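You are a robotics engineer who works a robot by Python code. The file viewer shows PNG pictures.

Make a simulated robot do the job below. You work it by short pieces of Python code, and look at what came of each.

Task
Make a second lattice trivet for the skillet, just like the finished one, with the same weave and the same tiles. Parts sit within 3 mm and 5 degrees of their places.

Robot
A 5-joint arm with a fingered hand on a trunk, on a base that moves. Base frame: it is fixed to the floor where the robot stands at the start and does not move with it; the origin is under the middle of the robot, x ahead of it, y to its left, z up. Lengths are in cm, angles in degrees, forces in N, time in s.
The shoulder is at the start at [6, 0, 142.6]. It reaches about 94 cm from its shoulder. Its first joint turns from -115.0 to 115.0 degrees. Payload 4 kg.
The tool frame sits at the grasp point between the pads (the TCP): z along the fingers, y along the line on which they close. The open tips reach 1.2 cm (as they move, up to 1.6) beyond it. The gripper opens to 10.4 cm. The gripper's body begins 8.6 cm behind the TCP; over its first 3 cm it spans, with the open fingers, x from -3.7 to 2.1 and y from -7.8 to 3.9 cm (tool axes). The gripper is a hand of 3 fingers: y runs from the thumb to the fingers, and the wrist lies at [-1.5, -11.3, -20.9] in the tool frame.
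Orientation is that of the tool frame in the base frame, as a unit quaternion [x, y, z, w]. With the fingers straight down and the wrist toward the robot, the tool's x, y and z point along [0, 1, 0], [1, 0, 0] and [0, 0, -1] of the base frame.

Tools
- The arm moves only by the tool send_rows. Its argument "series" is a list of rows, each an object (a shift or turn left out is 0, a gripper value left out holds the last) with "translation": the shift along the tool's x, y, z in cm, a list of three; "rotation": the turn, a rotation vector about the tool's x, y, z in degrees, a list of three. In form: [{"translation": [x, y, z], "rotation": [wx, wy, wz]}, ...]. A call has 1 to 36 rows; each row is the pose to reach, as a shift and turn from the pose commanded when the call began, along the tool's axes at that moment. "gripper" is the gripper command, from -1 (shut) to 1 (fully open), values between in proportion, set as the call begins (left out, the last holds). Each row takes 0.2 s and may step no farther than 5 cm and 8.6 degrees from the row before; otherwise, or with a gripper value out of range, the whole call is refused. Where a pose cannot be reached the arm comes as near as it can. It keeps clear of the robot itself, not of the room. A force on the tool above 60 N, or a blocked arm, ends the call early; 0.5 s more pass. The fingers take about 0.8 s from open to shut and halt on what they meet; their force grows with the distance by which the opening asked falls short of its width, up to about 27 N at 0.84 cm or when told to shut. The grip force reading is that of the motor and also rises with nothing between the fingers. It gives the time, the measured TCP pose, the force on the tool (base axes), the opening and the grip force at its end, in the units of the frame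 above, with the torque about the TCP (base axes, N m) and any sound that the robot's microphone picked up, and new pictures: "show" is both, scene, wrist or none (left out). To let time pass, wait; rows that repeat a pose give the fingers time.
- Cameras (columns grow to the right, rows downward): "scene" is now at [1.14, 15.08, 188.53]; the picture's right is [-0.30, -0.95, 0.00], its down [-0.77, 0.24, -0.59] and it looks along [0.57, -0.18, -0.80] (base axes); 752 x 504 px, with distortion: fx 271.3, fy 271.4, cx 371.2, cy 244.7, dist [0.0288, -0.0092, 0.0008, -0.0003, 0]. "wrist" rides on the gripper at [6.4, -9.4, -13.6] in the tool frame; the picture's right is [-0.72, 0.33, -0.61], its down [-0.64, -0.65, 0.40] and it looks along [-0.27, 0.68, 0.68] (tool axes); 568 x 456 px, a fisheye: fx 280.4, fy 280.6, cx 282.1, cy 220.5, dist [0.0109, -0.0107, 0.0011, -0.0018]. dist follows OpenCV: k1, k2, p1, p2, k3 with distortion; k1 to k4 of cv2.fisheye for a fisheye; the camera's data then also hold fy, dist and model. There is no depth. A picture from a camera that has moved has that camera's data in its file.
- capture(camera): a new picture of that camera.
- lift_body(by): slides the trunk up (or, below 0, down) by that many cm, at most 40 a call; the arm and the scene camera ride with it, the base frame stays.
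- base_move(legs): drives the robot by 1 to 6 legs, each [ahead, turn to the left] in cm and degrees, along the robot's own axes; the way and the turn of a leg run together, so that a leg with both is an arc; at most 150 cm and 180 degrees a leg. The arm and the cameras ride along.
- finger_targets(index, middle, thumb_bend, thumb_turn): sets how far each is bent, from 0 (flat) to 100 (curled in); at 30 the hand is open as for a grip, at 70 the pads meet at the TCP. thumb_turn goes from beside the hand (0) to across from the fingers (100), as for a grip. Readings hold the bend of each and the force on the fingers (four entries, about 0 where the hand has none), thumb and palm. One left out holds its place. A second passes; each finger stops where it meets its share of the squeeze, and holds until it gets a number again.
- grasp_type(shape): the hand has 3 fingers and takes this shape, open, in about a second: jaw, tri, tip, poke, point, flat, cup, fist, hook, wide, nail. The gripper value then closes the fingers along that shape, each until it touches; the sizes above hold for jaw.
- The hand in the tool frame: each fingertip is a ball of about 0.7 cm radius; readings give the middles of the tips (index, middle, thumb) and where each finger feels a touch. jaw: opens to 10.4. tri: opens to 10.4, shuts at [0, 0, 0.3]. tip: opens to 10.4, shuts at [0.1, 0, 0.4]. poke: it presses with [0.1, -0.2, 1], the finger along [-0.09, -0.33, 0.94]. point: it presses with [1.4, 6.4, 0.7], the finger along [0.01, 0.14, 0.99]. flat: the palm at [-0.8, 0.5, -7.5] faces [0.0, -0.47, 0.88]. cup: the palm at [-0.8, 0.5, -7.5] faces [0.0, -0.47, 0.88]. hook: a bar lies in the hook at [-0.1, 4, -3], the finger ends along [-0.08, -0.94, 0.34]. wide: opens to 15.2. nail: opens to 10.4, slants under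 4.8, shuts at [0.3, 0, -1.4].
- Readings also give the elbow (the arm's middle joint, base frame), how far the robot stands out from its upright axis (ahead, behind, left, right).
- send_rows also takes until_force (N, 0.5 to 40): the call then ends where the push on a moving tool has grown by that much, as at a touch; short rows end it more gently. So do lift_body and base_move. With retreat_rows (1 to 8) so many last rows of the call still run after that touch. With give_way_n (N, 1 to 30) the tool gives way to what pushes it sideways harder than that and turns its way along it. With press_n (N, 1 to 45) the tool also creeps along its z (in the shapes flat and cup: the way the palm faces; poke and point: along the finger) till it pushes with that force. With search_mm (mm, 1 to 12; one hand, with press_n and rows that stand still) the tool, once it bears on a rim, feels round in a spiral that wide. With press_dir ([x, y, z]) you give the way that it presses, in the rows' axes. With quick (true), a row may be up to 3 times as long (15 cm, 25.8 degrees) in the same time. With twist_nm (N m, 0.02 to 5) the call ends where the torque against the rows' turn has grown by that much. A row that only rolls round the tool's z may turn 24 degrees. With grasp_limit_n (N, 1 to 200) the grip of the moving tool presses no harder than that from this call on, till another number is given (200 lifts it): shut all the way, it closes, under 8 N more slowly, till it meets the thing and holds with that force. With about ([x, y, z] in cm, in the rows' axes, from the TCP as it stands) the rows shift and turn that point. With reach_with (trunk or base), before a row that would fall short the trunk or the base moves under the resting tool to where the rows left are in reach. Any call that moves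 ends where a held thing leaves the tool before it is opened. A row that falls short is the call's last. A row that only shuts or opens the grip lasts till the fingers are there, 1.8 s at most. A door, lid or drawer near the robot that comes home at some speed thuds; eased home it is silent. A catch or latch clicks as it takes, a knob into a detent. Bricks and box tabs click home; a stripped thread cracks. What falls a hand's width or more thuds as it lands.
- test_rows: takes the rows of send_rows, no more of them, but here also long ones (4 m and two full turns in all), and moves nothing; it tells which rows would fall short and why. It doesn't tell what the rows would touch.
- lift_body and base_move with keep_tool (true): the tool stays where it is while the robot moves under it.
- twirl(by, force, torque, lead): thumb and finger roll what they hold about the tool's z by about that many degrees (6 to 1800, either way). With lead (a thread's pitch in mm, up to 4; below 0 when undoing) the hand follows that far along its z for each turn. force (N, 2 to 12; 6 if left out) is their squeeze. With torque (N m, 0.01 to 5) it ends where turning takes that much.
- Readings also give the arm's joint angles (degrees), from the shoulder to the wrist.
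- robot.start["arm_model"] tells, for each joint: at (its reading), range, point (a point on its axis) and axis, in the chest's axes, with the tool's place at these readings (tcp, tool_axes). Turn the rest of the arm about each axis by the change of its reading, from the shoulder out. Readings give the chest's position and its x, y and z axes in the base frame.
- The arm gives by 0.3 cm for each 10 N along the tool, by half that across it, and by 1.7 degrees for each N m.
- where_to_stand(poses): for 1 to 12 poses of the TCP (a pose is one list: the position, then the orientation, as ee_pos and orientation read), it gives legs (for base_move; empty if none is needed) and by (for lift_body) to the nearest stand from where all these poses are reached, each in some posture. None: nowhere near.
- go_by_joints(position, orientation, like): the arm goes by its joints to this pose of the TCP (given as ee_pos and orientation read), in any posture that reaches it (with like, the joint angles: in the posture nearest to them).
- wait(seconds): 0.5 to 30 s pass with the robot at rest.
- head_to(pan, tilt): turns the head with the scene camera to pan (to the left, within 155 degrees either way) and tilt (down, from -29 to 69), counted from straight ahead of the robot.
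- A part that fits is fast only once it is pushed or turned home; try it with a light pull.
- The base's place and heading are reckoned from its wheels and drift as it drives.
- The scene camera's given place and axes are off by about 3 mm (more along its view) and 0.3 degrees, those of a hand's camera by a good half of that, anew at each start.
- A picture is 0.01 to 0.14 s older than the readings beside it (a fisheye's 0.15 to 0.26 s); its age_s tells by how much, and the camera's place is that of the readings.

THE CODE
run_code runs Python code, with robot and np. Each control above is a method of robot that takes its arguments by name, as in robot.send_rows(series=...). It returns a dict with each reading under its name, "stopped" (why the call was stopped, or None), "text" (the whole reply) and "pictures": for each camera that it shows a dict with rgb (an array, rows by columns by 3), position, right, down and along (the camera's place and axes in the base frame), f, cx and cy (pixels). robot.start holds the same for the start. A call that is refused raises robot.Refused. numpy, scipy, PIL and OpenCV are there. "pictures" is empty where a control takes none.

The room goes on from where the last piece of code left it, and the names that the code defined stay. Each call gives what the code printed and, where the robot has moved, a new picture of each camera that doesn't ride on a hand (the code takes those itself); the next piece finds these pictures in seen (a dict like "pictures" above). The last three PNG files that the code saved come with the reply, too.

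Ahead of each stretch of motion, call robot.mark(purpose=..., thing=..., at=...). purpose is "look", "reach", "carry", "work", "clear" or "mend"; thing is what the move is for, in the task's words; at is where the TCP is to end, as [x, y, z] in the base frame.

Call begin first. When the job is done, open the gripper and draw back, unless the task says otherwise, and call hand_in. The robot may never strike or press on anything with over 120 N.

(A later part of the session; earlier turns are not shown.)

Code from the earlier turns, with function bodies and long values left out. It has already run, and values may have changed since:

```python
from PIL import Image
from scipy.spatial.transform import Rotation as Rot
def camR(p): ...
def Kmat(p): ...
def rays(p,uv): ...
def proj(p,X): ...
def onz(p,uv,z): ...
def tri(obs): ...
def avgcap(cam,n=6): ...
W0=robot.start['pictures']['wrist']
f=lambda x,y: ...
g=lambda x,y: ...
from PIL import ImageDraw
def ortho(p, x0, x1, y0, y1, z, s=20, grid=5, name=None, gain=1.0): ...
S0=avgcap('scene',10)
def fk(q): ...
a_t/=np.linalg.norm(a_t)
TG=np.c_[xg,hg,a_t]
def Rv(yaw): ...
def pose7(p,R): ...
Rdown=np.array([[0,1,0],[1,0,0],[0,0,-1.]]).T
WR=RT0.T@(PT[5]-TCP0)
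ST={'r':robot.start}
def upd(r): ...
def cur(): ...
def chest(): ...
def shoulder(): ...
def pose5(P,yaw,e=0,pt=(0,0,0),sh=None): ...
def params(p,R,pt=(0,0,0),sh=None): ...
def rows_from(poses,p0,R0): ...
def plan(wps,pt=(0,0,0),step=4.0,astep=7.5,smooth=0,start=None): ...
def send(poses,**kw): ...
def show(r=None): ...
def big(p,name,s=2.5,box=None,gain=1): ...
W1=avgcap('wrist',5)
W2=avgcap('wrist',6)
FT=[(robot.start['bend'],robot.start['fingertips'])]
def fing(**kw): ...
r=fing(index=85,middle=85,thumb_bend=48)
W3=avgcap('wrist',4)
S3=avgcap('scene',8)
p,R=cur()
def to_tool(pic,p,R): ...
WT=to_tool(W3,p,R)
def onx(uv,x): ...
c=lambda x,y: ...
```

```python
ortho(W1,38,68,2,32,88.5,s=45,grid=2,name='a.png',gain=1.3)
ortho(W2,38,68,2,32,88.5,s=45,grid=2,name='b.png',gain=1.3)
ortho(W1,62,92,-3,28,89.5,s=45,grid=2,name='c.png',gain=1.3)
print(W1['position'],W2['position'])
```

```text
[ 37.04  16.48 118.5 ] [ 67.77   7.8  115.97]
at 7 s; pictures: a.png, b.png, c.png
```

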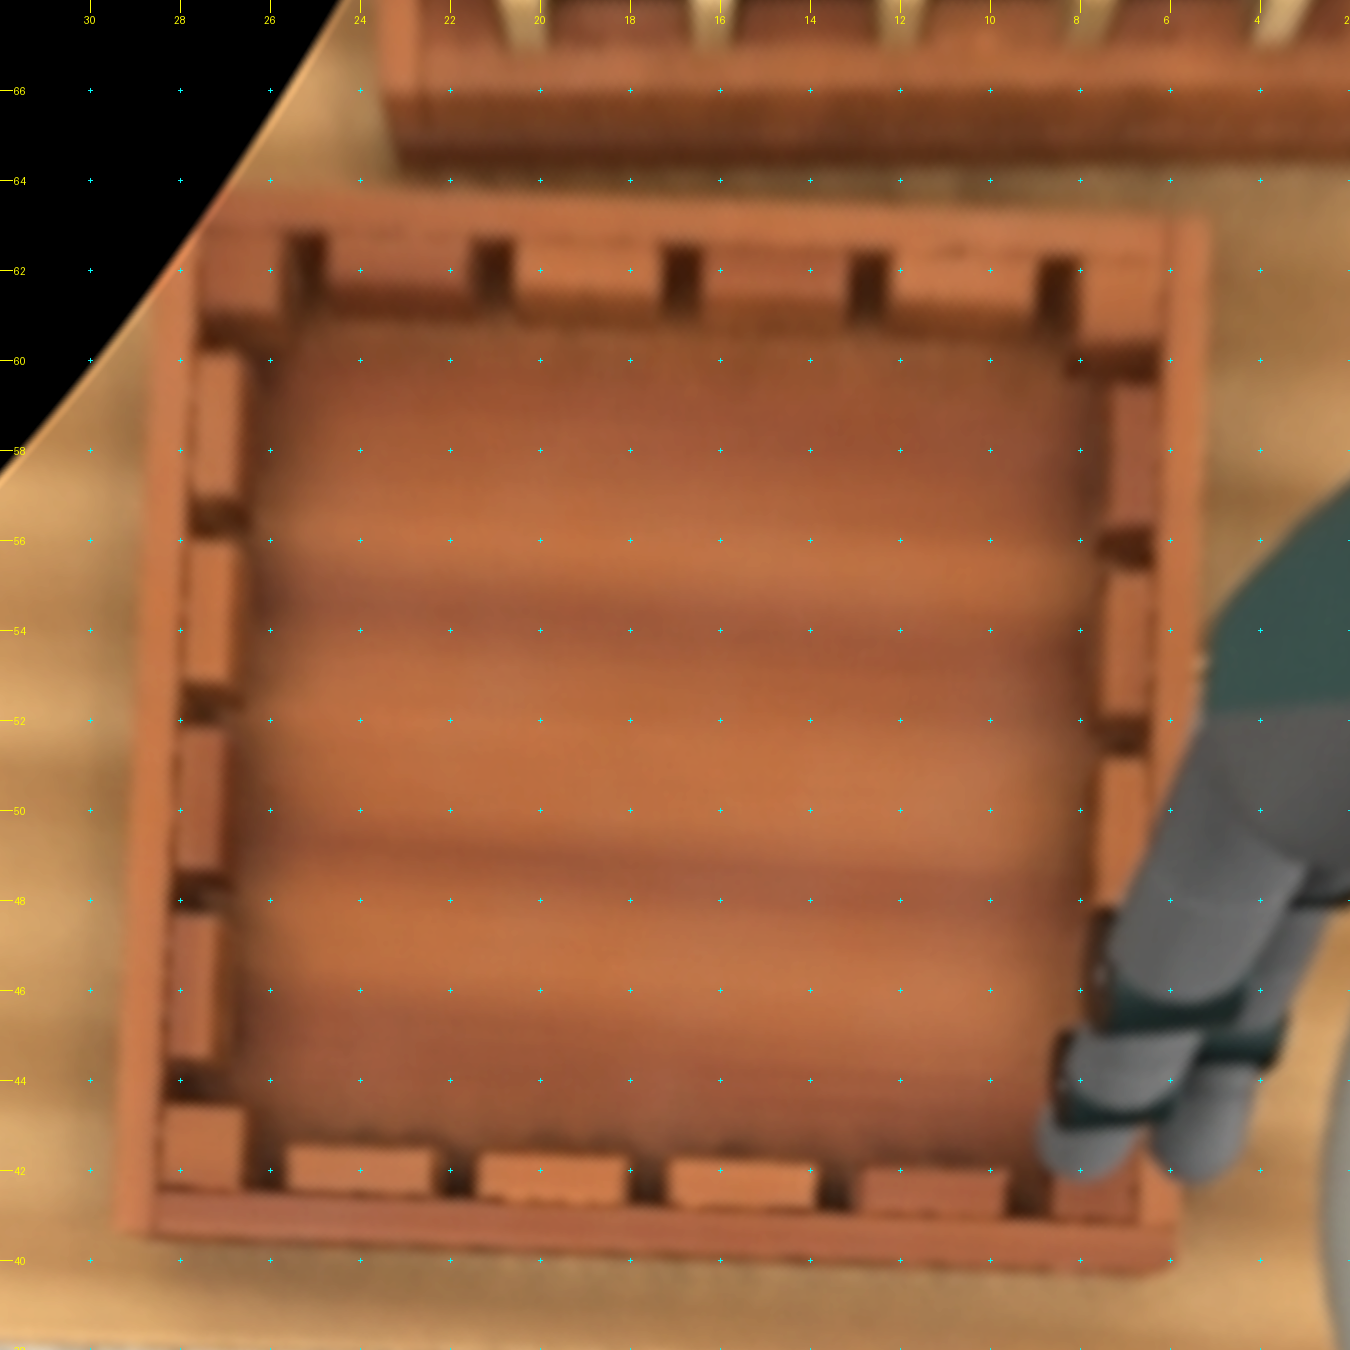

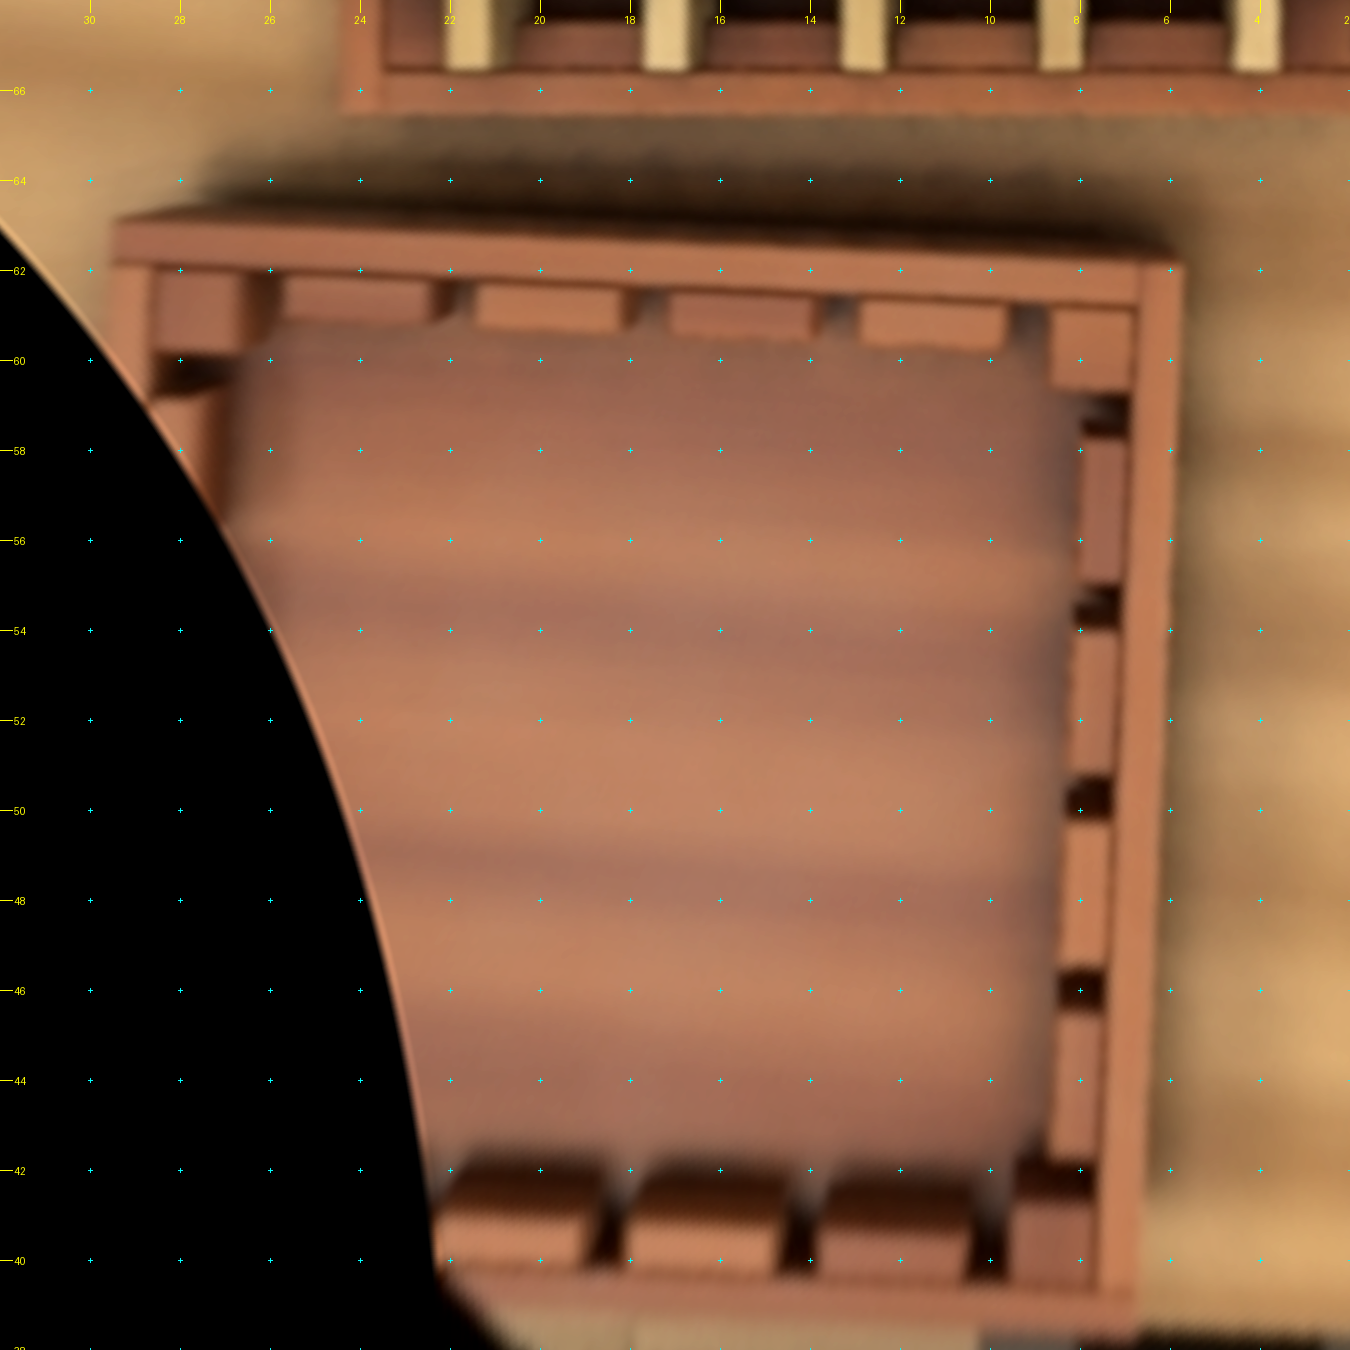

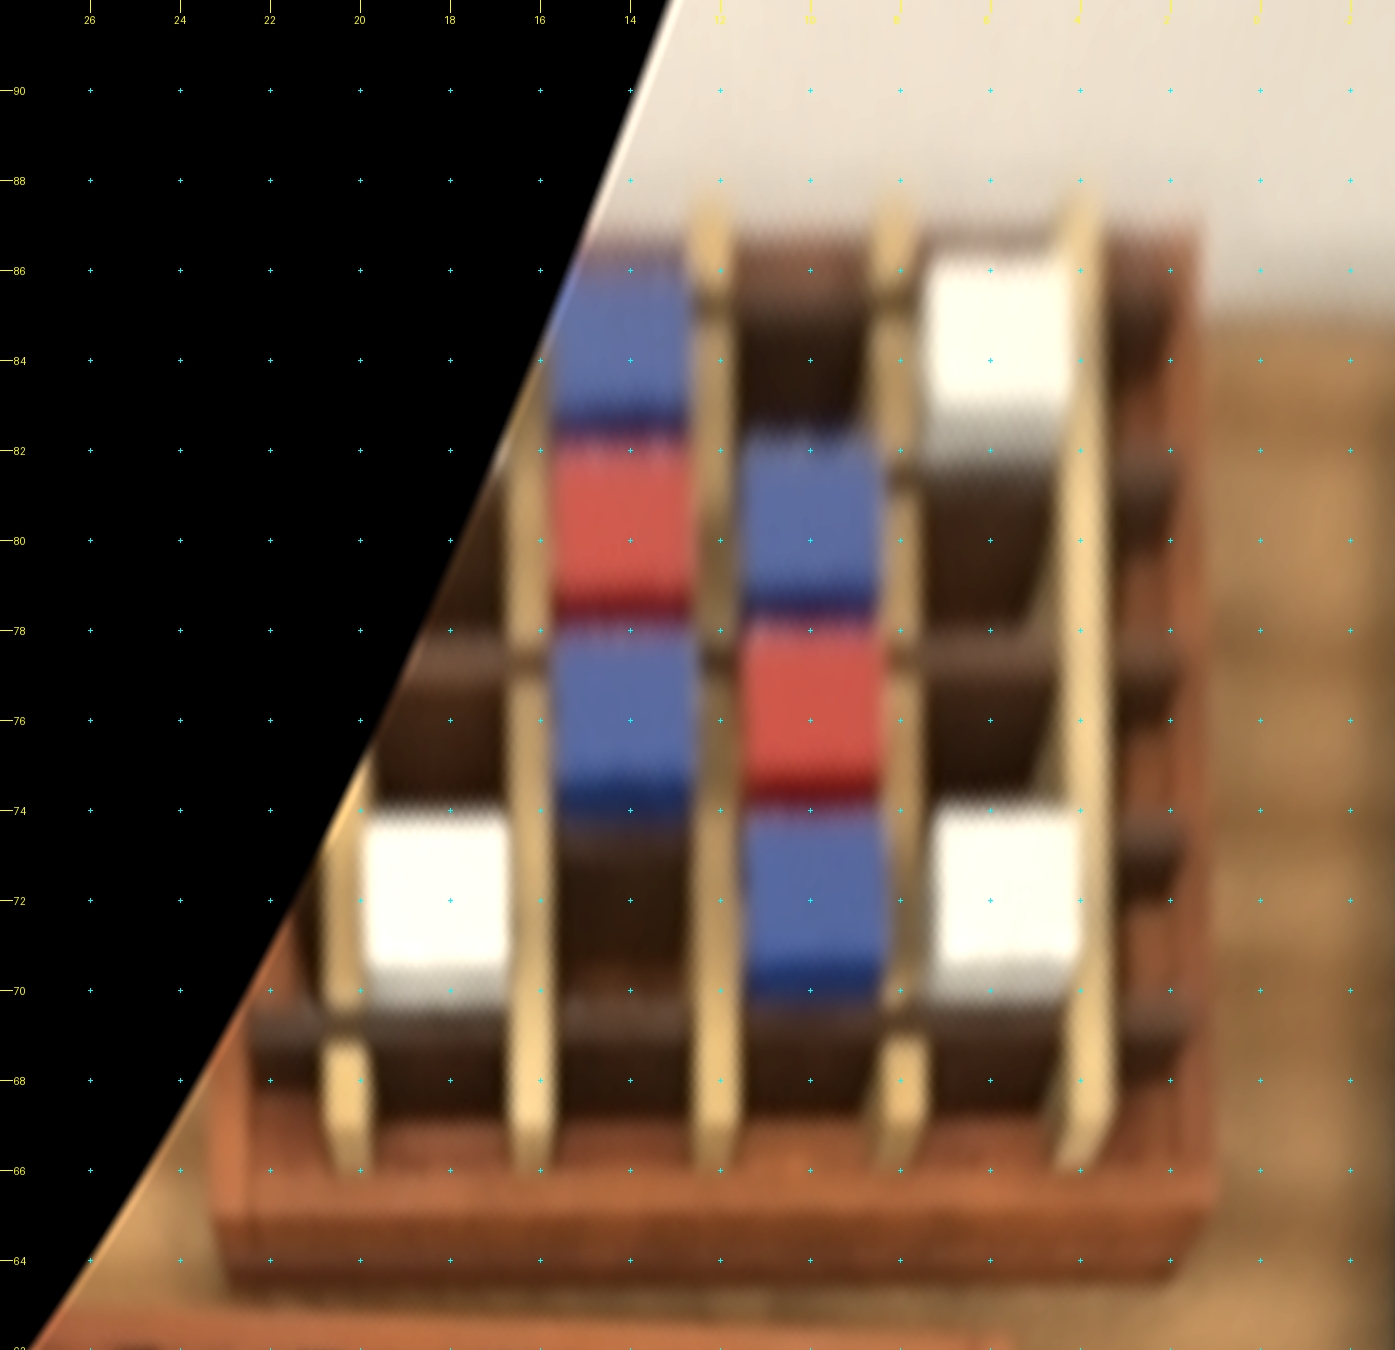

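```python
from scipy.ndimage import map_coordinates, gaussian_filter
def T4(R=np.eye(3),t=(0,0,0)):
    T=np.eye(4); T[:3,:3]=R; T[:3,3]=t; return T
def Tz(x,y,z,yaw): return T4(Rot.from_euler('z',yaw,degrees=True).as_matrix(),(x,y,z))
def Td(v): return T4(Rot.from_rotvec(np.radians(v[3:6])).as_matrix(),v[:3])
def ap(T,P): return np.asarray(P,float)@T[:3,:3].T+T[:3,3]
inv=np.linalg.inv
def camT(p): return T4(camR(p),p['position'])
def withT(p,T):
    q=dict(p); q['position']=T[:3,3].copy(); q['right'],q['down'],q['along']=T[:3,0],T[:3,1],T[:3,2]; return q
def occluded(o,P,solids,eps=0.06):
    occ=np.zeros(len(P),bool)
    for T,boxes in solids:
        Ti=inv(T); oo=ap(Ti,o); PP=ap(Ti,P); D=PP-oo; L=np.linalg.norm(D,axis=1); D=np.where(np.abs(D)<1e-9,1e-9,D)
        for lo,hi in boxes:
            t0=(np.array(lo)+0.01-oo)/D; t1=(np.array(hi)-0.01-oo)/D
            tn=np.minimum(t0,t1).max(1); tf=np.maximum(t0,t1).min(1)
            occ|=(tn<tf)&(tn<1-eps/L)&(tf>0)
    return occ
def seg(a,b,n,m=0.0):
    a=np.array(a,float); b=np.array(b,float); d=(b-a)/np.linalg.norm(b-a)
    t=((np.arange(n)+.5)/n)[:,None]; return np.c_[(a+d*m)*(1-t)+(b-d*m)*t,np.tile(d,(n,1))]
def rot4(E,k):
    R=Rot.from_euler('z',90*k,degrees=True).as_matrix(); return np.c_[E[:,:3]@R.T,E[:,3:]@R.T]
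DIM=dict(A=11.1,B=10.25,C=9.3,p=4.08,w=1.0,hr=1.0,hf=0.6,L=10.2,t=0.9,H=2.0,cs=1.5,ch=2.8)
# frame: origin in the middle of its floor's top
def frame_boxes(D):
    A,B,C,p,w,hr,hf=[D[k] for k in 'A B C p w hr hf'.split()]
    bs=[((-A,-A,-hf),(A,A,0)),((B,-A,0),(A,A,hr)),((-A,-A,0),(-B,A,hr)),((-A,B,0),(A,A,hr)),((-A,-A,0),(A,-B,hr))]
    for i in range(4):
        a,b=(i-2)*p+w/2,(i-1)*p-w/2
        bs+=[((C,a,0),(B,b,hr)),((-B,a,0),(-C,b,hr)),((a,C,0),(b,B,hr)),((a,-B,0),(b,-C,hr))]
    c=2*p+w/2
    bs+=[((c,c,0),(B,B,hr)),((-B,c,0),(-c,B,hr)),((c,-B,0),(B,-c,hr)),((-B,-B,0),(-c,-c,hr))]
    return bs
def frame_edges(D):
    A,B,C,p,w,hr,hf=[D[k] for k in 'A B C p w hr hf'.split()]
    E=[seg((A,-A,hr),(A,A,hr),30,.4),seg((A,-A,-hf),(A,A,-hf),8,1)]
    for i in range(4):
        a,b=(i-2)*p+w/2,(i-1)*p-w/2
        E+=[seg((C,a,hr),(C,b,hr),6,.3),seg((C,a,hr),(B,a,hr),3,.2),seg((C,b,hr),(B,b,hr),3,.2)]
    c=2*p+w/2
    E+=[seg((C,c,hr),(B,c,hr),3,.2),seg((C,-c,hr),(B,-c,hr),3,.2)]
    for i in range(5): E.append(seg((B,(i-2)*p-w/2,hr),(B,(i-2)*p+w/2,hr),2,.25))
    E=np.vstack(E); return np.vstack([rot4(E,k) for k in range(4)])
# slat: long axis x, origin in the middle of its underside; pattern runs along +x
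def slat_boxes(D,pat):
    L,t,H,p,w=[D[k] for k in 'L t H p w'.split()]
    xs=[-L]+[v for i in range(5) for v in ((i-2)*p-w/2,(i-2)*p+w/2)]+[L]; bs=[]
    for j in range(11):
        z0,z1=0,H
        if j%2: z0,z1=(0,H/2) if pat[j//2]=='T' else (H/2,H)
        bs.append(((xs[j]-(.02 if j%2 else 0),-t/2,z0),(xs[j+1]+(.02 if j%2 else 0),t/2,z1)))
    return bs
def slat_edges(D,pat,bottom=True):
    L,t,H,p,w=[D[k] for k in 'L t H p w'.split()]
    xs=[-L]+[v for i in range(5) for v in ((i-2)*p-w/2,(i-2)*p+w/2)]+[L]; E=[]
    for s in (-1,1):
        for j in range(0,11,2):
            n=3 if j in (0,10) else 6
            E.append(seg((xs[j],s*t/2,H),(xs[j+1],s*t/2,H),n,.2))
            if bottom: E.append(seg((xs[j],s*t/2,0),(xs[j+1],s*t/2,0),n,.2))
        E.append(seg((s*L,-t/2,H),(s*L,t/2,H),3,.2))
        if bottom:
            for u in (-1,1): E.append(seg((s*L,u*t/2,0),(s*L,u*t/2,H),4,.3))
        for i in range(5):
            x=(i-2)*p+s*w/2
            if pat[i]=='T': E.append(seg((x,-t/2,H),(x,t/2,H),2,.25))
            if bottom:
                z0,z1=(H/2,H) if pat[i]=='T' else (0,H/2)
                for u in (-1,1): E.append(seg((x,u*t/2,z0),(x,u*t/2,z1),2,.25))
    return np.vstack(E)
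def cube_boxes(D): c=D['cs']; return [((-c,-c,0),(c,c,D['ch']))]
def cube_edges(D,full=True):
    c,h=D['cs'],D['ch']; E=[seg((c,-c,h),(c,c,h),7,.3)]
    if full: E+=[seg((c,-c,0),(c,c,0),4,.3),seg((c,c,0),(c,c,h),5,.3)]
    E=np.vstack(E); return np.vstack([rot4(E,k) for k in range(4)])
def apE(T,E): return np.c_[ap(T,E[:,:3]),E[:,3:]@T[:3,:3].T]
def valid_mask(p):
    h,w=p['rgb'].shape[:2]; m=np.zeros((h,w),bool); m[3:-3,3:-3]=True
    if p['model']=='fisheye':
        v,u=np.mgrid[:h,:w]; m&=np.hypot(u-p['cx'],v-p['cy'])<298
    if 'mask' in p: m&=~p['mask']
    return m
def prep(p):
    if 'sm' not in p: p['sm']=gaussian_filter(p['rgb'].astype(float)**0.8,(0.6,0.6,0))
    return p['sm']
def search(p,uv,n,rng):
    im=prep(p); s=np.arange(-rng-1,rng+1.01,0.25); tg=np.c_[-n[:,1],n[:,0]]
    prof=0
    for o in (-1,0,1):
        Q=uv[:,None]+n[:,None]*s[None,:,None]+tg[:,None]*o
        prof=prof+np.stack([map_coordinates(im[...,c],[Q[...,1],Q[...,0]],order=1,mode='nearest') for c in range(3)],-1)/3
    g=np.linalg.norm(prof[:,6:]-prof[:,:-6],axis=2)/1.5; s=s[3:-3]
    pk=np.zeros_like(g,bool); pk[:,1:-1]=(g[:,1:-1]>=g[:,:-2])&(g[:,1:-1]>g[:,2:])
    sc=np.where(pk,np.sqrt(g)*np.exp(-.5*(s/(0.8*rng))**2),0); j=sc.argmax(1).clip(1,len(s)-2); i=np.arange(len(j))
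    a,b,c=g[i,j-1],g[i,j],g[i,j+1]; off=s[j]+0.25*np.clip(.5*(a-c)/np.minimum(a-2*b+c,-1e-9),-1,1)
    return off,np.where(sc[i,j]>0,b,0)
def efit(model,x0,sig,rngs=(5,4,3,2,2),gmin=1.5,verbose=False,draw=None,extra=None):
    """model(x) -> list of (picture, edges in world, solids); sig: prior sigmas"""
    x0=np.array(x0,float); x=x0.copy(); sig=np.array(sig,float)
    for rng in rngs:
        obs=[]
        for p,E,sol in model(x):
            uv=proj(p,E[:,:3]); t=proj(p,E[:,:3]+.05*E[:,3:])-uv; tl=np.linalg.norm(t,axis=1)+1e-9; t/=tl[:,None]; n=np.c_[-t[:,1],t[:,0]]
            m=valid_mask(p); ui=np.round(uv).astype(int); ok=(ui[:,0]>=0)&(ui[:,0]<m.shape[1])&(ui[:,1]>=0)&(ui[:,1]<m.shape[0])
            ok[ok]=m[ui[ok,1],ui[ok,0]]; ok&=~occluded(p['position'],E[:,:3],sol)
            ok&=tl>0.3*0.05*p['f']/np.linalg.norm(E[:,:3]-p['position'],axis=1)
            idx=np.where(ok)[0]
            if len(idx)==0: obs.append((idx,np.zeros((0,2)),np.zeros((0,2)),np.zeros(0))); continue
            off,g=search(p,uv[idx],n[idx],rng); k=g>gmin; idx=idx[k]
            obs.append((idx,uv[idx]+n[idx]*off[k,None],n[idx],np.clip(g[k]/6,0.25,1)))
        def res(x):
            return [((proj(p,E[idx,:3])-q)*n).sum(1) if len(idx) else np.zeros(0) for (p,E,_),(idx,q,n,w) in zip(model(x),obs)]
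        wt=np.concatenate([o[3] for o in obs]); r0=np.concatenate(res(x))
        J=np.stack([(np.concatenate(res(x+np.eye(len(x))[j]*1e-3))-r0)/1e-3 for j in range(len(x))],1)
        dx=np.zeros(len(x)); c=max(0.5,rng*0.3)
        for _ in range(12):
            r=r0+J@dx; w=wt/(1+(r/c)**2)/0.8**2
            Hh=J.T@(J*w[:,None])+np.diag(1/sig**2); gr=J.T@(w*r0)+(x-x0)/sig**2
            if extra is not None:
                e0=extra(x); Je=np.stack([(extra(x+np.eye(len(x))[j]*1e-3)-e0)/1e-3 for j in range(len(x))],1); Hh+=Je.T@Je; gr+=Je.T@e0
            dx=-np.linalg.solve(Hh,gr)
        x=x+dx
    rr=res(x); r=np.concatenate(rr)
    info=dict(n=len(r),med=float(np.median(np.abs(r))),inl=float(np.mean(np.abs(r)<0.7)),sd=np.sqrt(np.diag(inv(Hh))),obs=obs,rr=rr)
    if verbose: print('n',info['n'],'med %.2f inl %.2f'%(info['med'],info['inl']))
    return x,info
def overlay(items,name,s=3,box=None,gain=1.3,cols=((0,255,0),(0,255,255),(255,0,255),(255,255,0))):
    p=items[0][0]; h,w=p['rgb'].shape[:2]; uvs=[]
    for q,E,sol in items:
        uv=proj(q,E[:,:3]); ok=~occluded(q['position'],E[:,:3],sol); uvs.append(uv[ok])
    if box is None:
        a=np.vstack(uvs); box=(int(max(0,a[:,0].min()-15)),int(max(0,a[:,1].min()-15)),int(min(w,a[:,0].max()+15)),int(min(h,a[:,1].max()+15)))
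        s=min(10,1400/(box[2]-box[0]),1150/(box[3]-box[1]))
    im=big(p,name,s,box,gain); d=ImageDraw.Draw(im)
    for i,uv in enumerate(uvs):
        for u,v in (uv-box[:2]+.5)*s: d.ellipse([u-1.3,v-1.3,u+1.3,v+1.3],fill=cols[i%len(cols)])
    im.save(name)
def polymask(pts,s=2.5):
    m=Image.new('L',(568,456),0); d=ImageDraw.Draw(m)
    for pl in pts: d.polygon([(x/s,y/s) for x,y in pl],fill=1)
    return np.array(m)>0
HM_OPEN=polymask([[(690,520),(780,440),(870,410),(900,380),(1000,385),(1300,510),(1420,480),(1420,1140),(1180,1140),(1140,950),(980,760),(800,860),(700,930),(560,960),(530,900),(580,810),(690,750),(720,660),(770,600),(730,595)]])
W1['mask']=HM_OPEN; W2['mask']=HM_OPEN
PAT=dict(D1='BTTBT',D2='TTTTT',D3='BBBBT',D4='TTTBT',D5='BTBBT',L1='TBTBT',L2='BBTBB',L3='BBTBT',L4='TBTTT',L5='BBBBB')
ORDER='D2 L4 D4 L1 D1 L3 D5 L2 D3 L5'.split()
def slotT(D,n):   # pattern of L runs near->far (+x); of D left->right (-y)
    i=int(n[1])-1
    return Tz(0,(2-i)*D['p'],0,0) if n[0]=='L' else Tz((i-2)*D['p'],0,0,-90)
TILES={(0,0):'white',(0,3):'white',(3,0):'white',(3,3):'white',(3,1):'blue',(2,1):'red',(2,2):'blue',(1,1):'blue',(1,2):'red',(0,2):'blue'} # (row from near, column from left)
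def cellT(D,c): return Tz((c[0]-1.5)*D['p'],(1.5-c[1])*D['p'],0,0)
def lattice(D,TF,slats,tiles):
    E=[apE(TF,frame_edges(D))]; sol=[(TF,frame_boxes(D))]
    for n in slats:
        T=TF@slotT(D,n); E.append(apE(T,slat_edges(D,PAT[n],False))); sol.append((T,slat_boxes(D,PAT[n])))
    for c in tiles:
        T=TF@cellT(D,c); E.append(apE(T,cube_edges(D,False))); sol.append((T,cube_boxes(D)))
    return np.vstack(E),sol
keys='A B C p w hr hf L t H cs ch'.split()
def model(x):
    D=dict(zip(keys,x[7:19])); T1=Tz(x[0],x[1],x[6],x[2]); T2=Tz(x[3],x[4],x[6],x[5])
    E1,s1=lattice(D,T1,[],[]); E2,s2=lattice(D,T2,ORDER,TILES)
    E=np.vstack([E1,E2]); sol=s1+s2
    return [(withT(W1,camT(W1)@Td(x[19:25])),E,sol),(withT(W2,camT(W2)@Td(x[25:31])),E,sol)]
prep(W1);prep(W2)
x0=[51.5,17.3,-2.3,77.1,12.4,0,88.2]+[DIM[k] for k in keys]+[0]*12
sig=[2,2,3,2,2,3,1]+[.3]*12+[.1,.1,.1,.2,.2,.2]*2
x,info=efit(model,x0,sig,verbose=True,rngs=(4,4,3,3,2,2))
print(x[:7],dict(zip(keys,x[7:19].round(3))),x[19:]); print(info['sd'])
m=model(x); overlay([m[0]],'a.png'); overlay([m[1]],'b.png')
```

```text
n 2503 med 0.26 inl 0.85
[51.77 17.28 -2.23 76.79 12.28  0.29 89.07] {'A': np.float64(11.188), 'B': np.float64(10.255), 'C': np.float64(9.267), 'p': np.float64(4.003), 'w': np.float64(0.906), 'hr': np.float64(1.085), 'hf': np.float64(0.359), 'L': np.float64(10.204), 't': np.float64(0.894), 'H': np.float64(1.901), 'cs': np.float64(1.532), 'ch': np.float64(2.651)} [-0.07 -0.07  0.03  0.76  0.68  0.38  0.08  0.05 -0.02  0.15  0.14 -0.25]
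[0.07 0.08 0.13 0.13 0.09 0.13 0.2  0.05 0.05 0.04 0.02 0.01 0.15 0.16 0.05 0.01 0.15 0.01 0.15 0.09 0.09 0.08 0.09 0.06 0.12 0.09 0.09 0.08 0.07 0.07 0.12]
at 7 s; pictures: a.png, b.png
```

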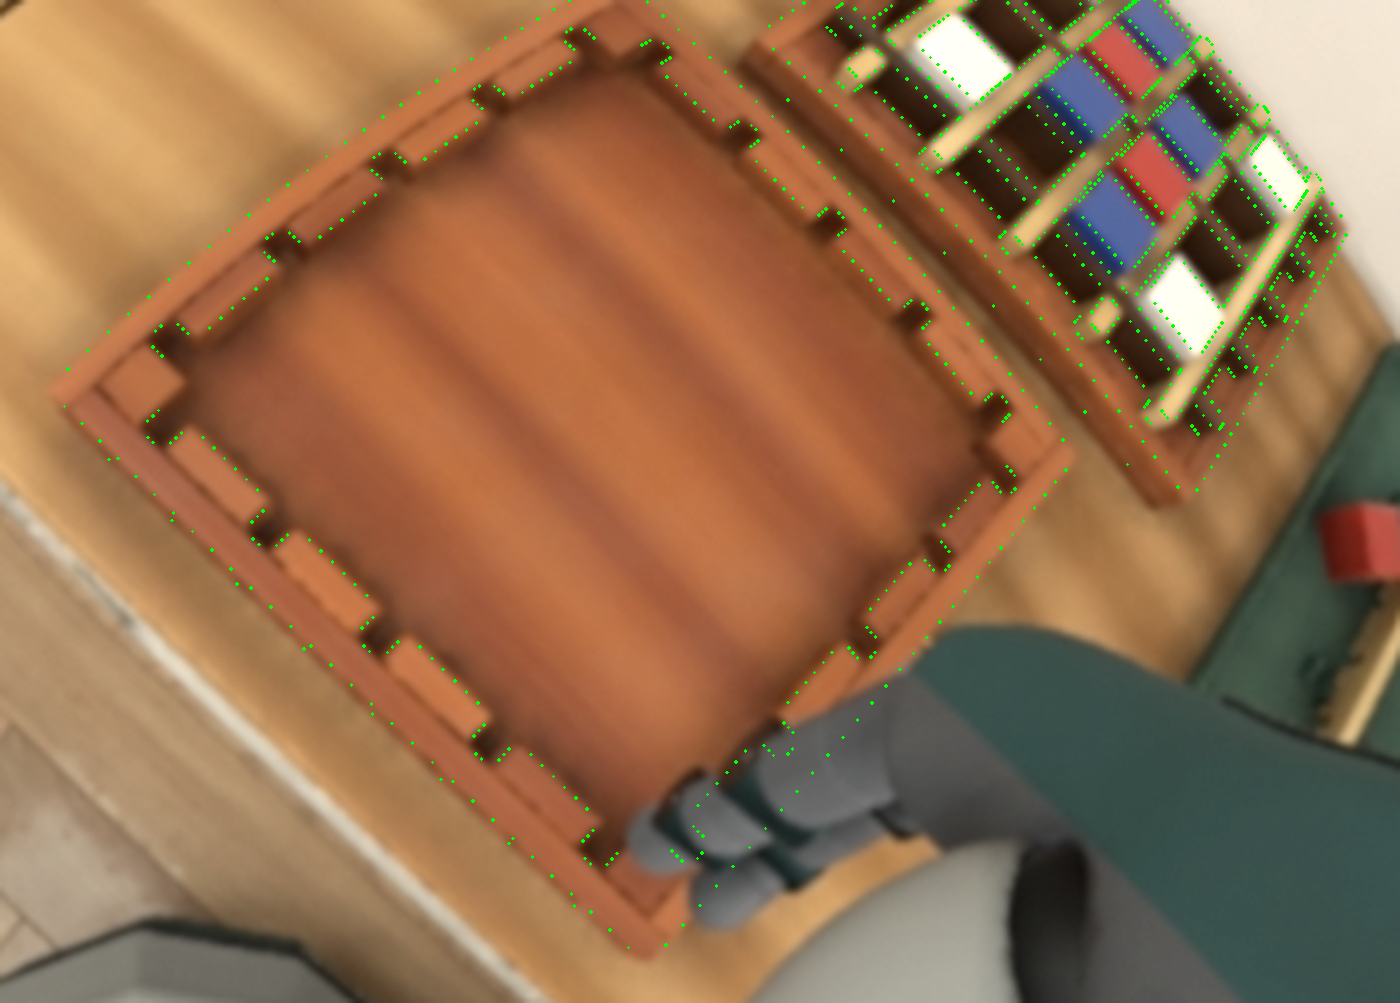

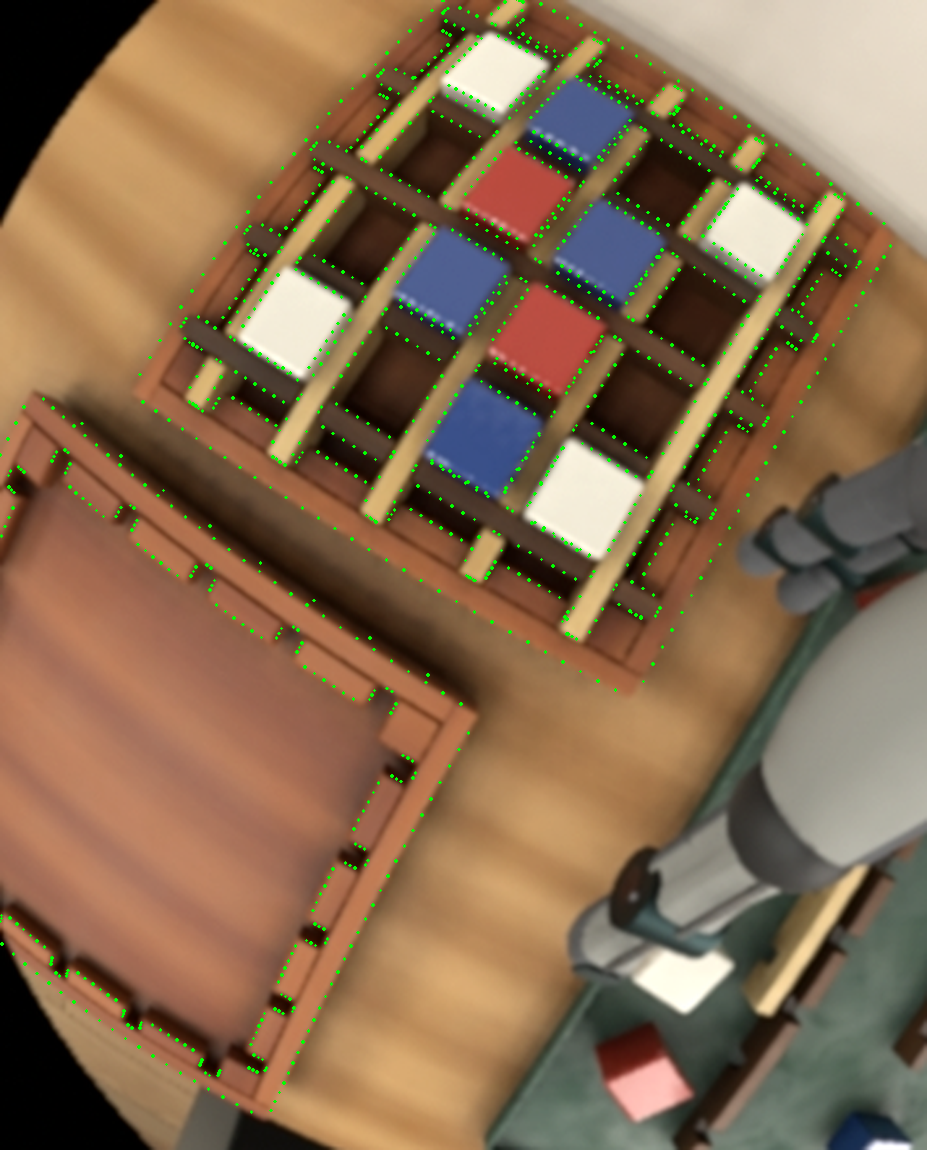

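```python
best=[]
for zr,Hs,chh in [(89.3,2.0,2.9),(89.5,2.0,2.9),(89.7,2.0,2.9),(89.5,1.8,2.7)]:
    D0=dict(A=11.2,B=10.3,C=9.3,p=4.05,w=0.95,hr=1.0,hf=0.5,L=10.25,t=0.9,H=Hs,cs=1.53,ch=chh)
    x0=[51.5,17.3,-2.25,76.9,12.3,0.2,zr-1.0]+[D0[k] for k in keys]+[0]*12
    sig=[2,2,3,2,2,3,.3]+[.2]*12+[.1,.1,.1,.1,.1,.1]*2
    x,info=efit(model,x0,sig,verbose=True,rngs=(3,3,2,2,2,2))
    print(x[:7],{k:float(v) for k,v in zip(keys,x[7:19].round(2))},x[19:]); best.append((info['inl'],x))
x=max(best,key=lambda b:b[0])[1]
m=model(x); overlay([m[0]],'a.png',5,(280,0,480,160)); overlay([m[1]],'b.png')
```

```text
n 2510 med 0.28 inl 0.82
[51.68 17.32 -2.33 76.84 12.26  0.22 88.69] {'A': 11.26, 'B': 10.32, 'C': 9.32, 'p': 4.03, 'w': 0.9, 'hr': 1.19, 'hf': 0.31, 'L': 10.27, 't': 0.9, 'H': 1.98, 'cs': 1.54, 'ch': 2.72} [-0.07 -0.09 -0.09  0.43  0.44  0.3   0.07  0.07  0.13  0.1   0.1  -0.18]
n 2510 med 0.28 inl 0.82
[51.68 17.31 -2.32 76.82 12.26  0.22 88.74] {'A': 11.25, 'B': 10.31, 'C': 9.32, 'p': 4.02, 'w': 0.9, 'hr': 1.17, 'hf': 0.32, 'L': 10.26, 't': 0.9, 'H': 1.96, 'cs': 1.54, 'ch': 2.7} [-0.06 -0.1  -0.09  0.43  0.45  0.3   0.07  0.08  0.12  0.1   0.1  -0.18]
n 2513 med 0.28 inl 0.82
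[51.69 17.31 -2.31 76.84 12.26  0.22 88.99] {'A': 11.24, 'B': 10.31, 'C': 9.32, 'p': 4.03, 'w': 0.9, 'hr': 0.91, 'hf': -0.48, 'L': 10.26, 't': 0.9, 'H': 1.7, 'cs': 1.54, 'ch': 2.44} [-0.07 -0.09 -0.09  0.43  0.45  0.3   0.07  0.07  0.13  0.11  0.1  -0.17]
n 2510 med 0.28 inl 0.82
[51.68 17.31 -2.33 76.83 12.26  0.22 88.83] {'A': 11.25, 'B': 10.31, 'C': 9.32, 'p': 4.03, 'w': 0.9, 'hr': 1.07, 'hf': 0.39, 'L': 10.26, 't': 0.9, 'H': 1.86, 'cs': 1.54, 'ch': 2.6} [-0.07 -0.09 -0.09  0.43  0.44  0.3   0.07  0.08  0.13  0.1   0.1  -0.18]
at 7 s; pictures: a.png, b.png
```

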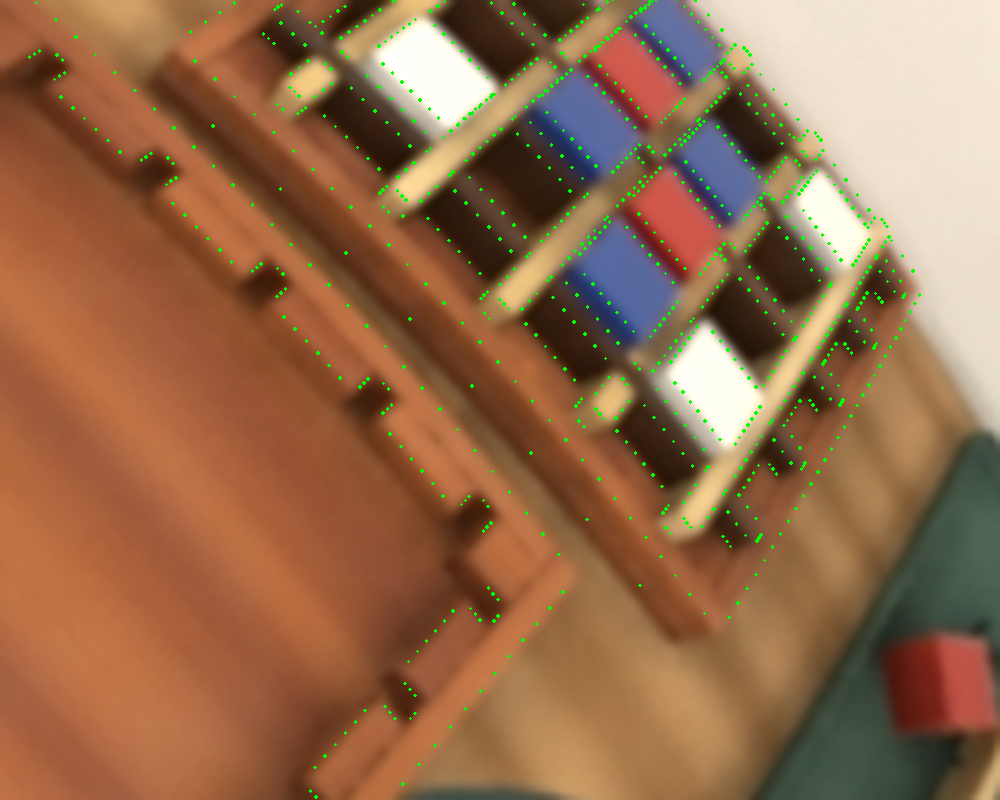

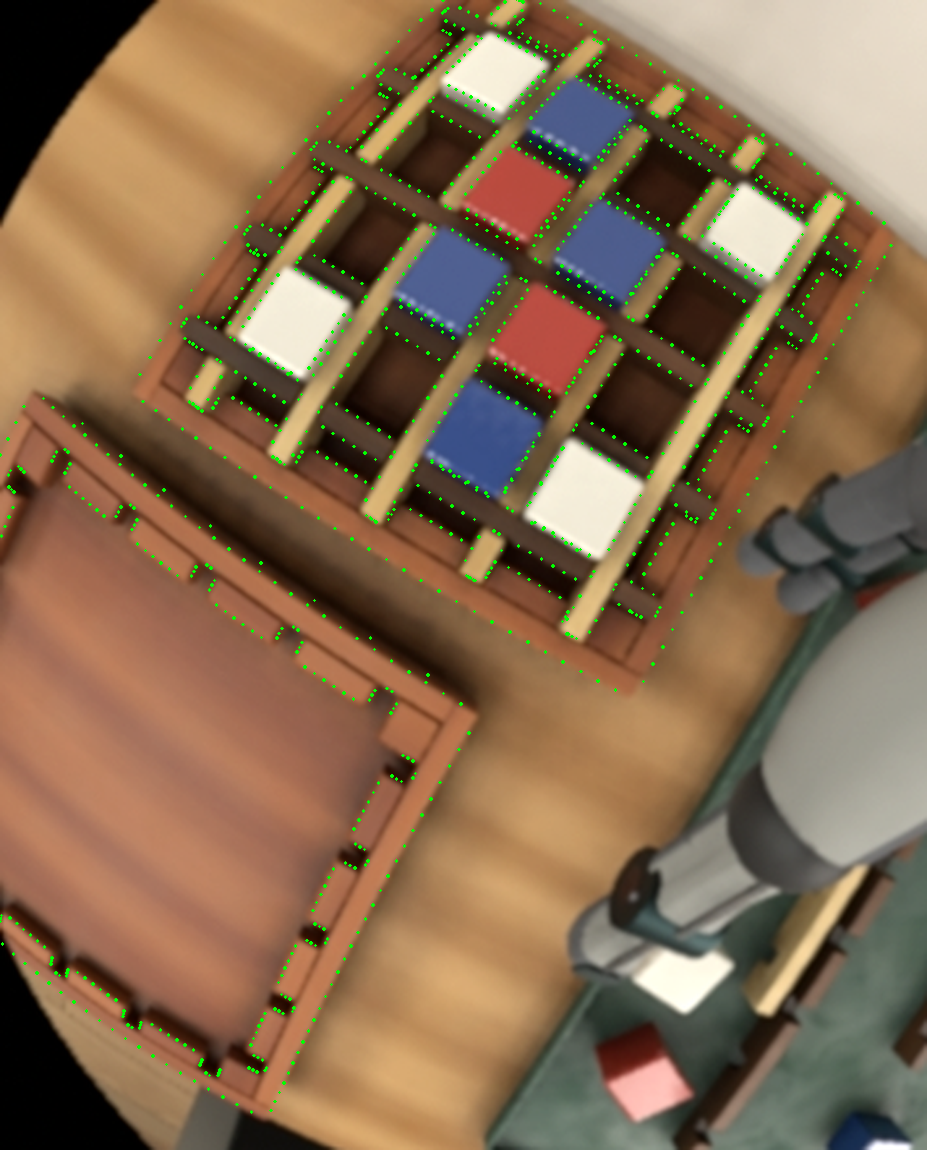

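```python
robot.mark(purpose='reach',thing='first dark slat (fingertip pinch shape)',at=list(cur()[0]))
r=upd(robot.grasp_type(shape='tip')); print(r['bend'],r['fingertips'],r['grip_width'],r['ee_pos'])
W4=avgcap('wrist',4); big(W4,'a.png',4,(180,120,480,400),1.3)
# wall shelf and sill
for n,uv,uw in [('shelf front right',(152,183),(800/2,120/2)),]:
    print(n,tri([(S0,uv),(W0,uw)]))
for z in [85,95,105]: print('sill corner',z,onz(S0,(534,242),z),onz(S0,(712,504),z))
```

```text
[33.0, 93.0, 33.0, 97.0] [[0.13, 5.67, 0.28], [-0.93, -0.38, -4.73], [0.01, -5.91, 0.2]] 9.67 [66.61, 1.5, 99.34]
shelf front right (array([ 78.44,  50.8 , 136.78]), [21.721934946181452, 19.64127458129701])
sill corner 85 [[ 52.72 -81.99  85.  ]] [[-38.51 -71.02  85.  ]]
sill corner 95 [[ 47.74 -72.61  95.  ]] [[-34.68 -62.71  95.  ]]
sill corner 105 [[ 42.75 -63.24 105.  ]] [[-30.85 -54.39 105.  ]]
at 9 s; pictures: scene, a.png
```

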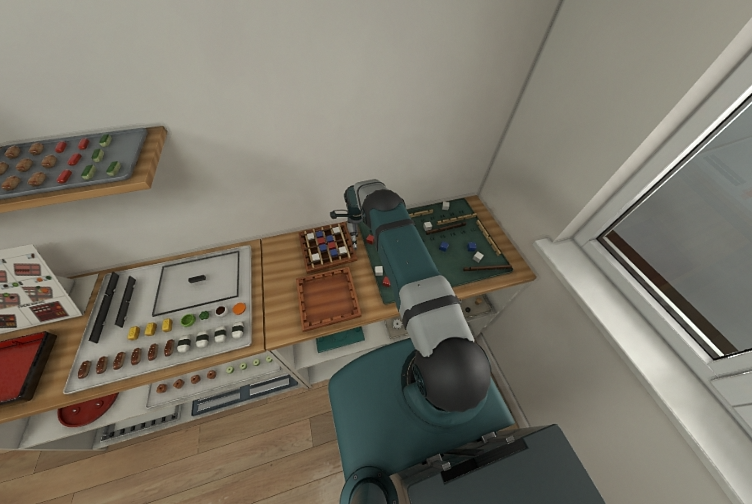

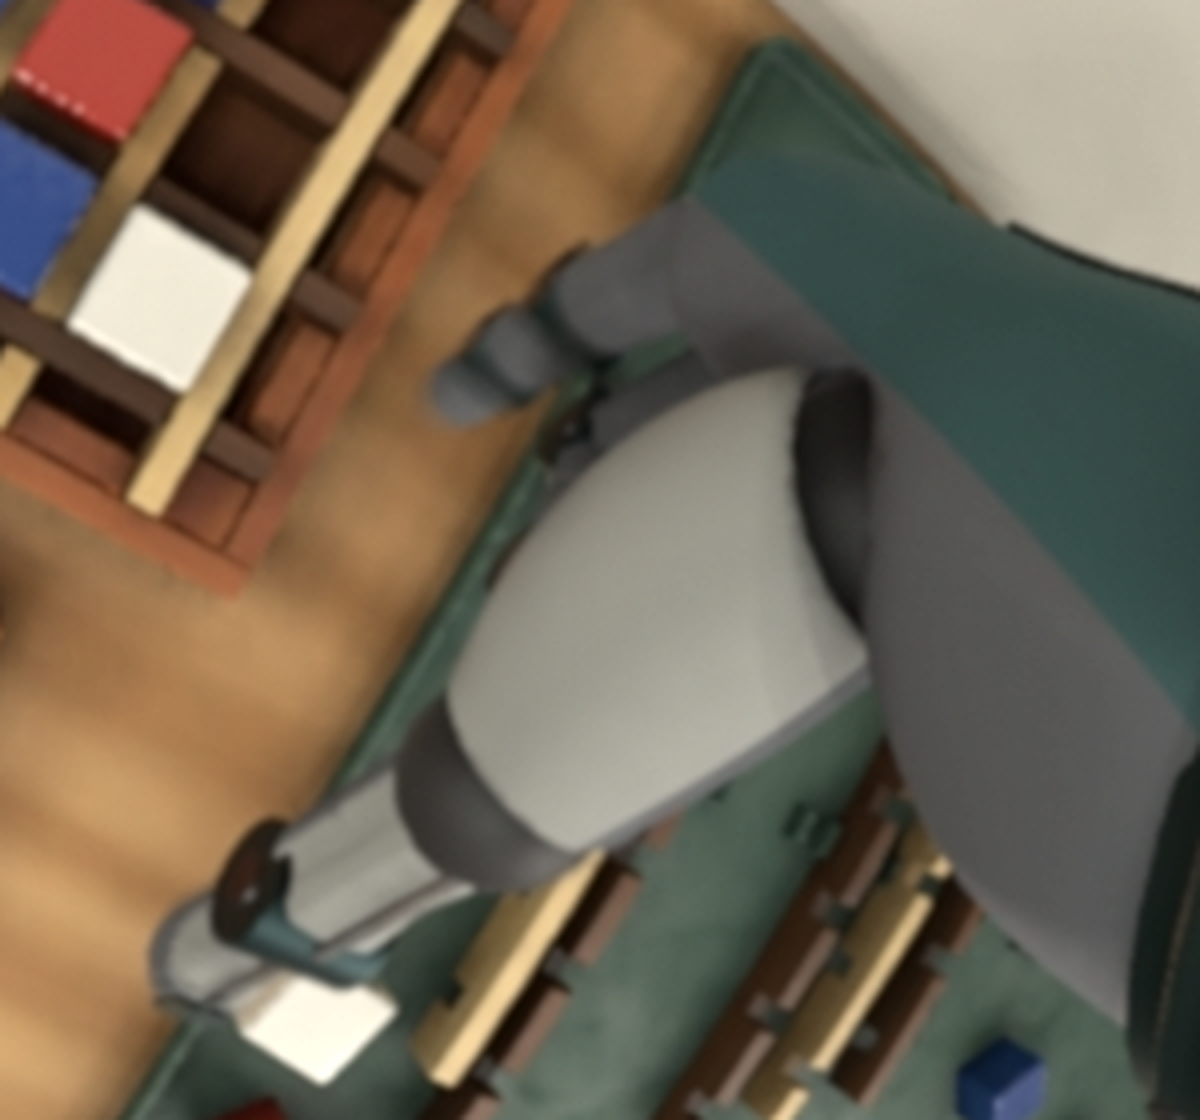

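```python
DIM.update(A=11.2,B=10.27,C=9.28,p=4.01,w=0.93,hr=1.2,hf=0.6,L=10.2,t=0.85,H=2.0,cs=1.52,ch=2.75)
ortho(S0,38,92,-66,0,90.2,s=21,grid=5,name='a.png',gain=1.5)
ortho(W4,42,80,-45,-2,90.2,s=30,grid=2,name='b.png',gain=1.8)
PIN=np.array([0.1,0,0.4])
def Rpinch(gam,th): return Rot.from_euler('z',gam,degrees=True).as_matrix()@Rdown@Rot.from_euler('y',th,degrees=True).as_matrix()
def stand_for(P,R,H,pt=PIN,xb=lambda y:8.0+0.03*y,sign=1):
    a=R@a_t; u=sign*a[:2]/np.linalg.norm(a[:2]); w=np.array(P)+R@(WR-pt); o=6*np.array([np.cos(np.radians(H)),np.sin(np.radians(H))])
    y=0
    for _ in range(20):
        d=(w[0]-xb(y)-o[0])/u[0]; y=w[1]-d*u[1]-o[1]
    return np.array([xb(y),y]),np.degrees(np.arctan2(u[1],u[0])),d,w[2]
for th in [36,38,40,42,45]:
    print(th,stand_for([63,-21,89.8],Rpinch(-92,th),-45),stand_for([47.7,19.4,90.2],Rpinch(-2.3,th),-30))
```

```text
36 (array([ 9.34, 44.68]), np.float64(-54.046116924874056), np.float64(61.28386683640535), np.float64(106.10014669215585)) (array([ 7.78, -7.34]), np.float64(35.65388307512593), np.float64(28.0852820457648), np.float64(106.50014669215587))
38 (array([ 9.25, 41.79]), np.float64(-52.75184325467831), np.float64(58.665613893237186), np.float64(105.60721581941189)) (array([ 7.74, -8.71]), np.float64(36.94815674532169), np.float64(28.578451218868555), np.float64(106.0072158194119))
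40 (array([ 9.18, 39.23]), np.float64(-51.53662921432859), np.float64(56.33778211872645), np.float64(105.09502628910691)) (array([  7.7 , -10.04]), np.float64(38.163370785671404), np.float64(29.07128234868116), np.float64(105.49502628910692))
42 (array([ 9.11, 36.94]), np.float64(-50.39711954398117), np.float64(54.25765676841274), np.float64(104.56420212528684)) (array([  7.66, -11.32]), np.float64(39.30288045601884), np.float64(29.561416823006812), np.float64(104.96420212528685))
45 (array([ 9.02, 33.94]), np.float64(-48.82249888979615), np.float64(51.52844490079936), np.float64(103.73444667268521)) (array([  7.6 , -13.17]), np.float64(40.877501110203845), np.float64(30.286743438149685), np.float64(104.13444667268521))
at 9 s; pictures: a.png, b.png
```

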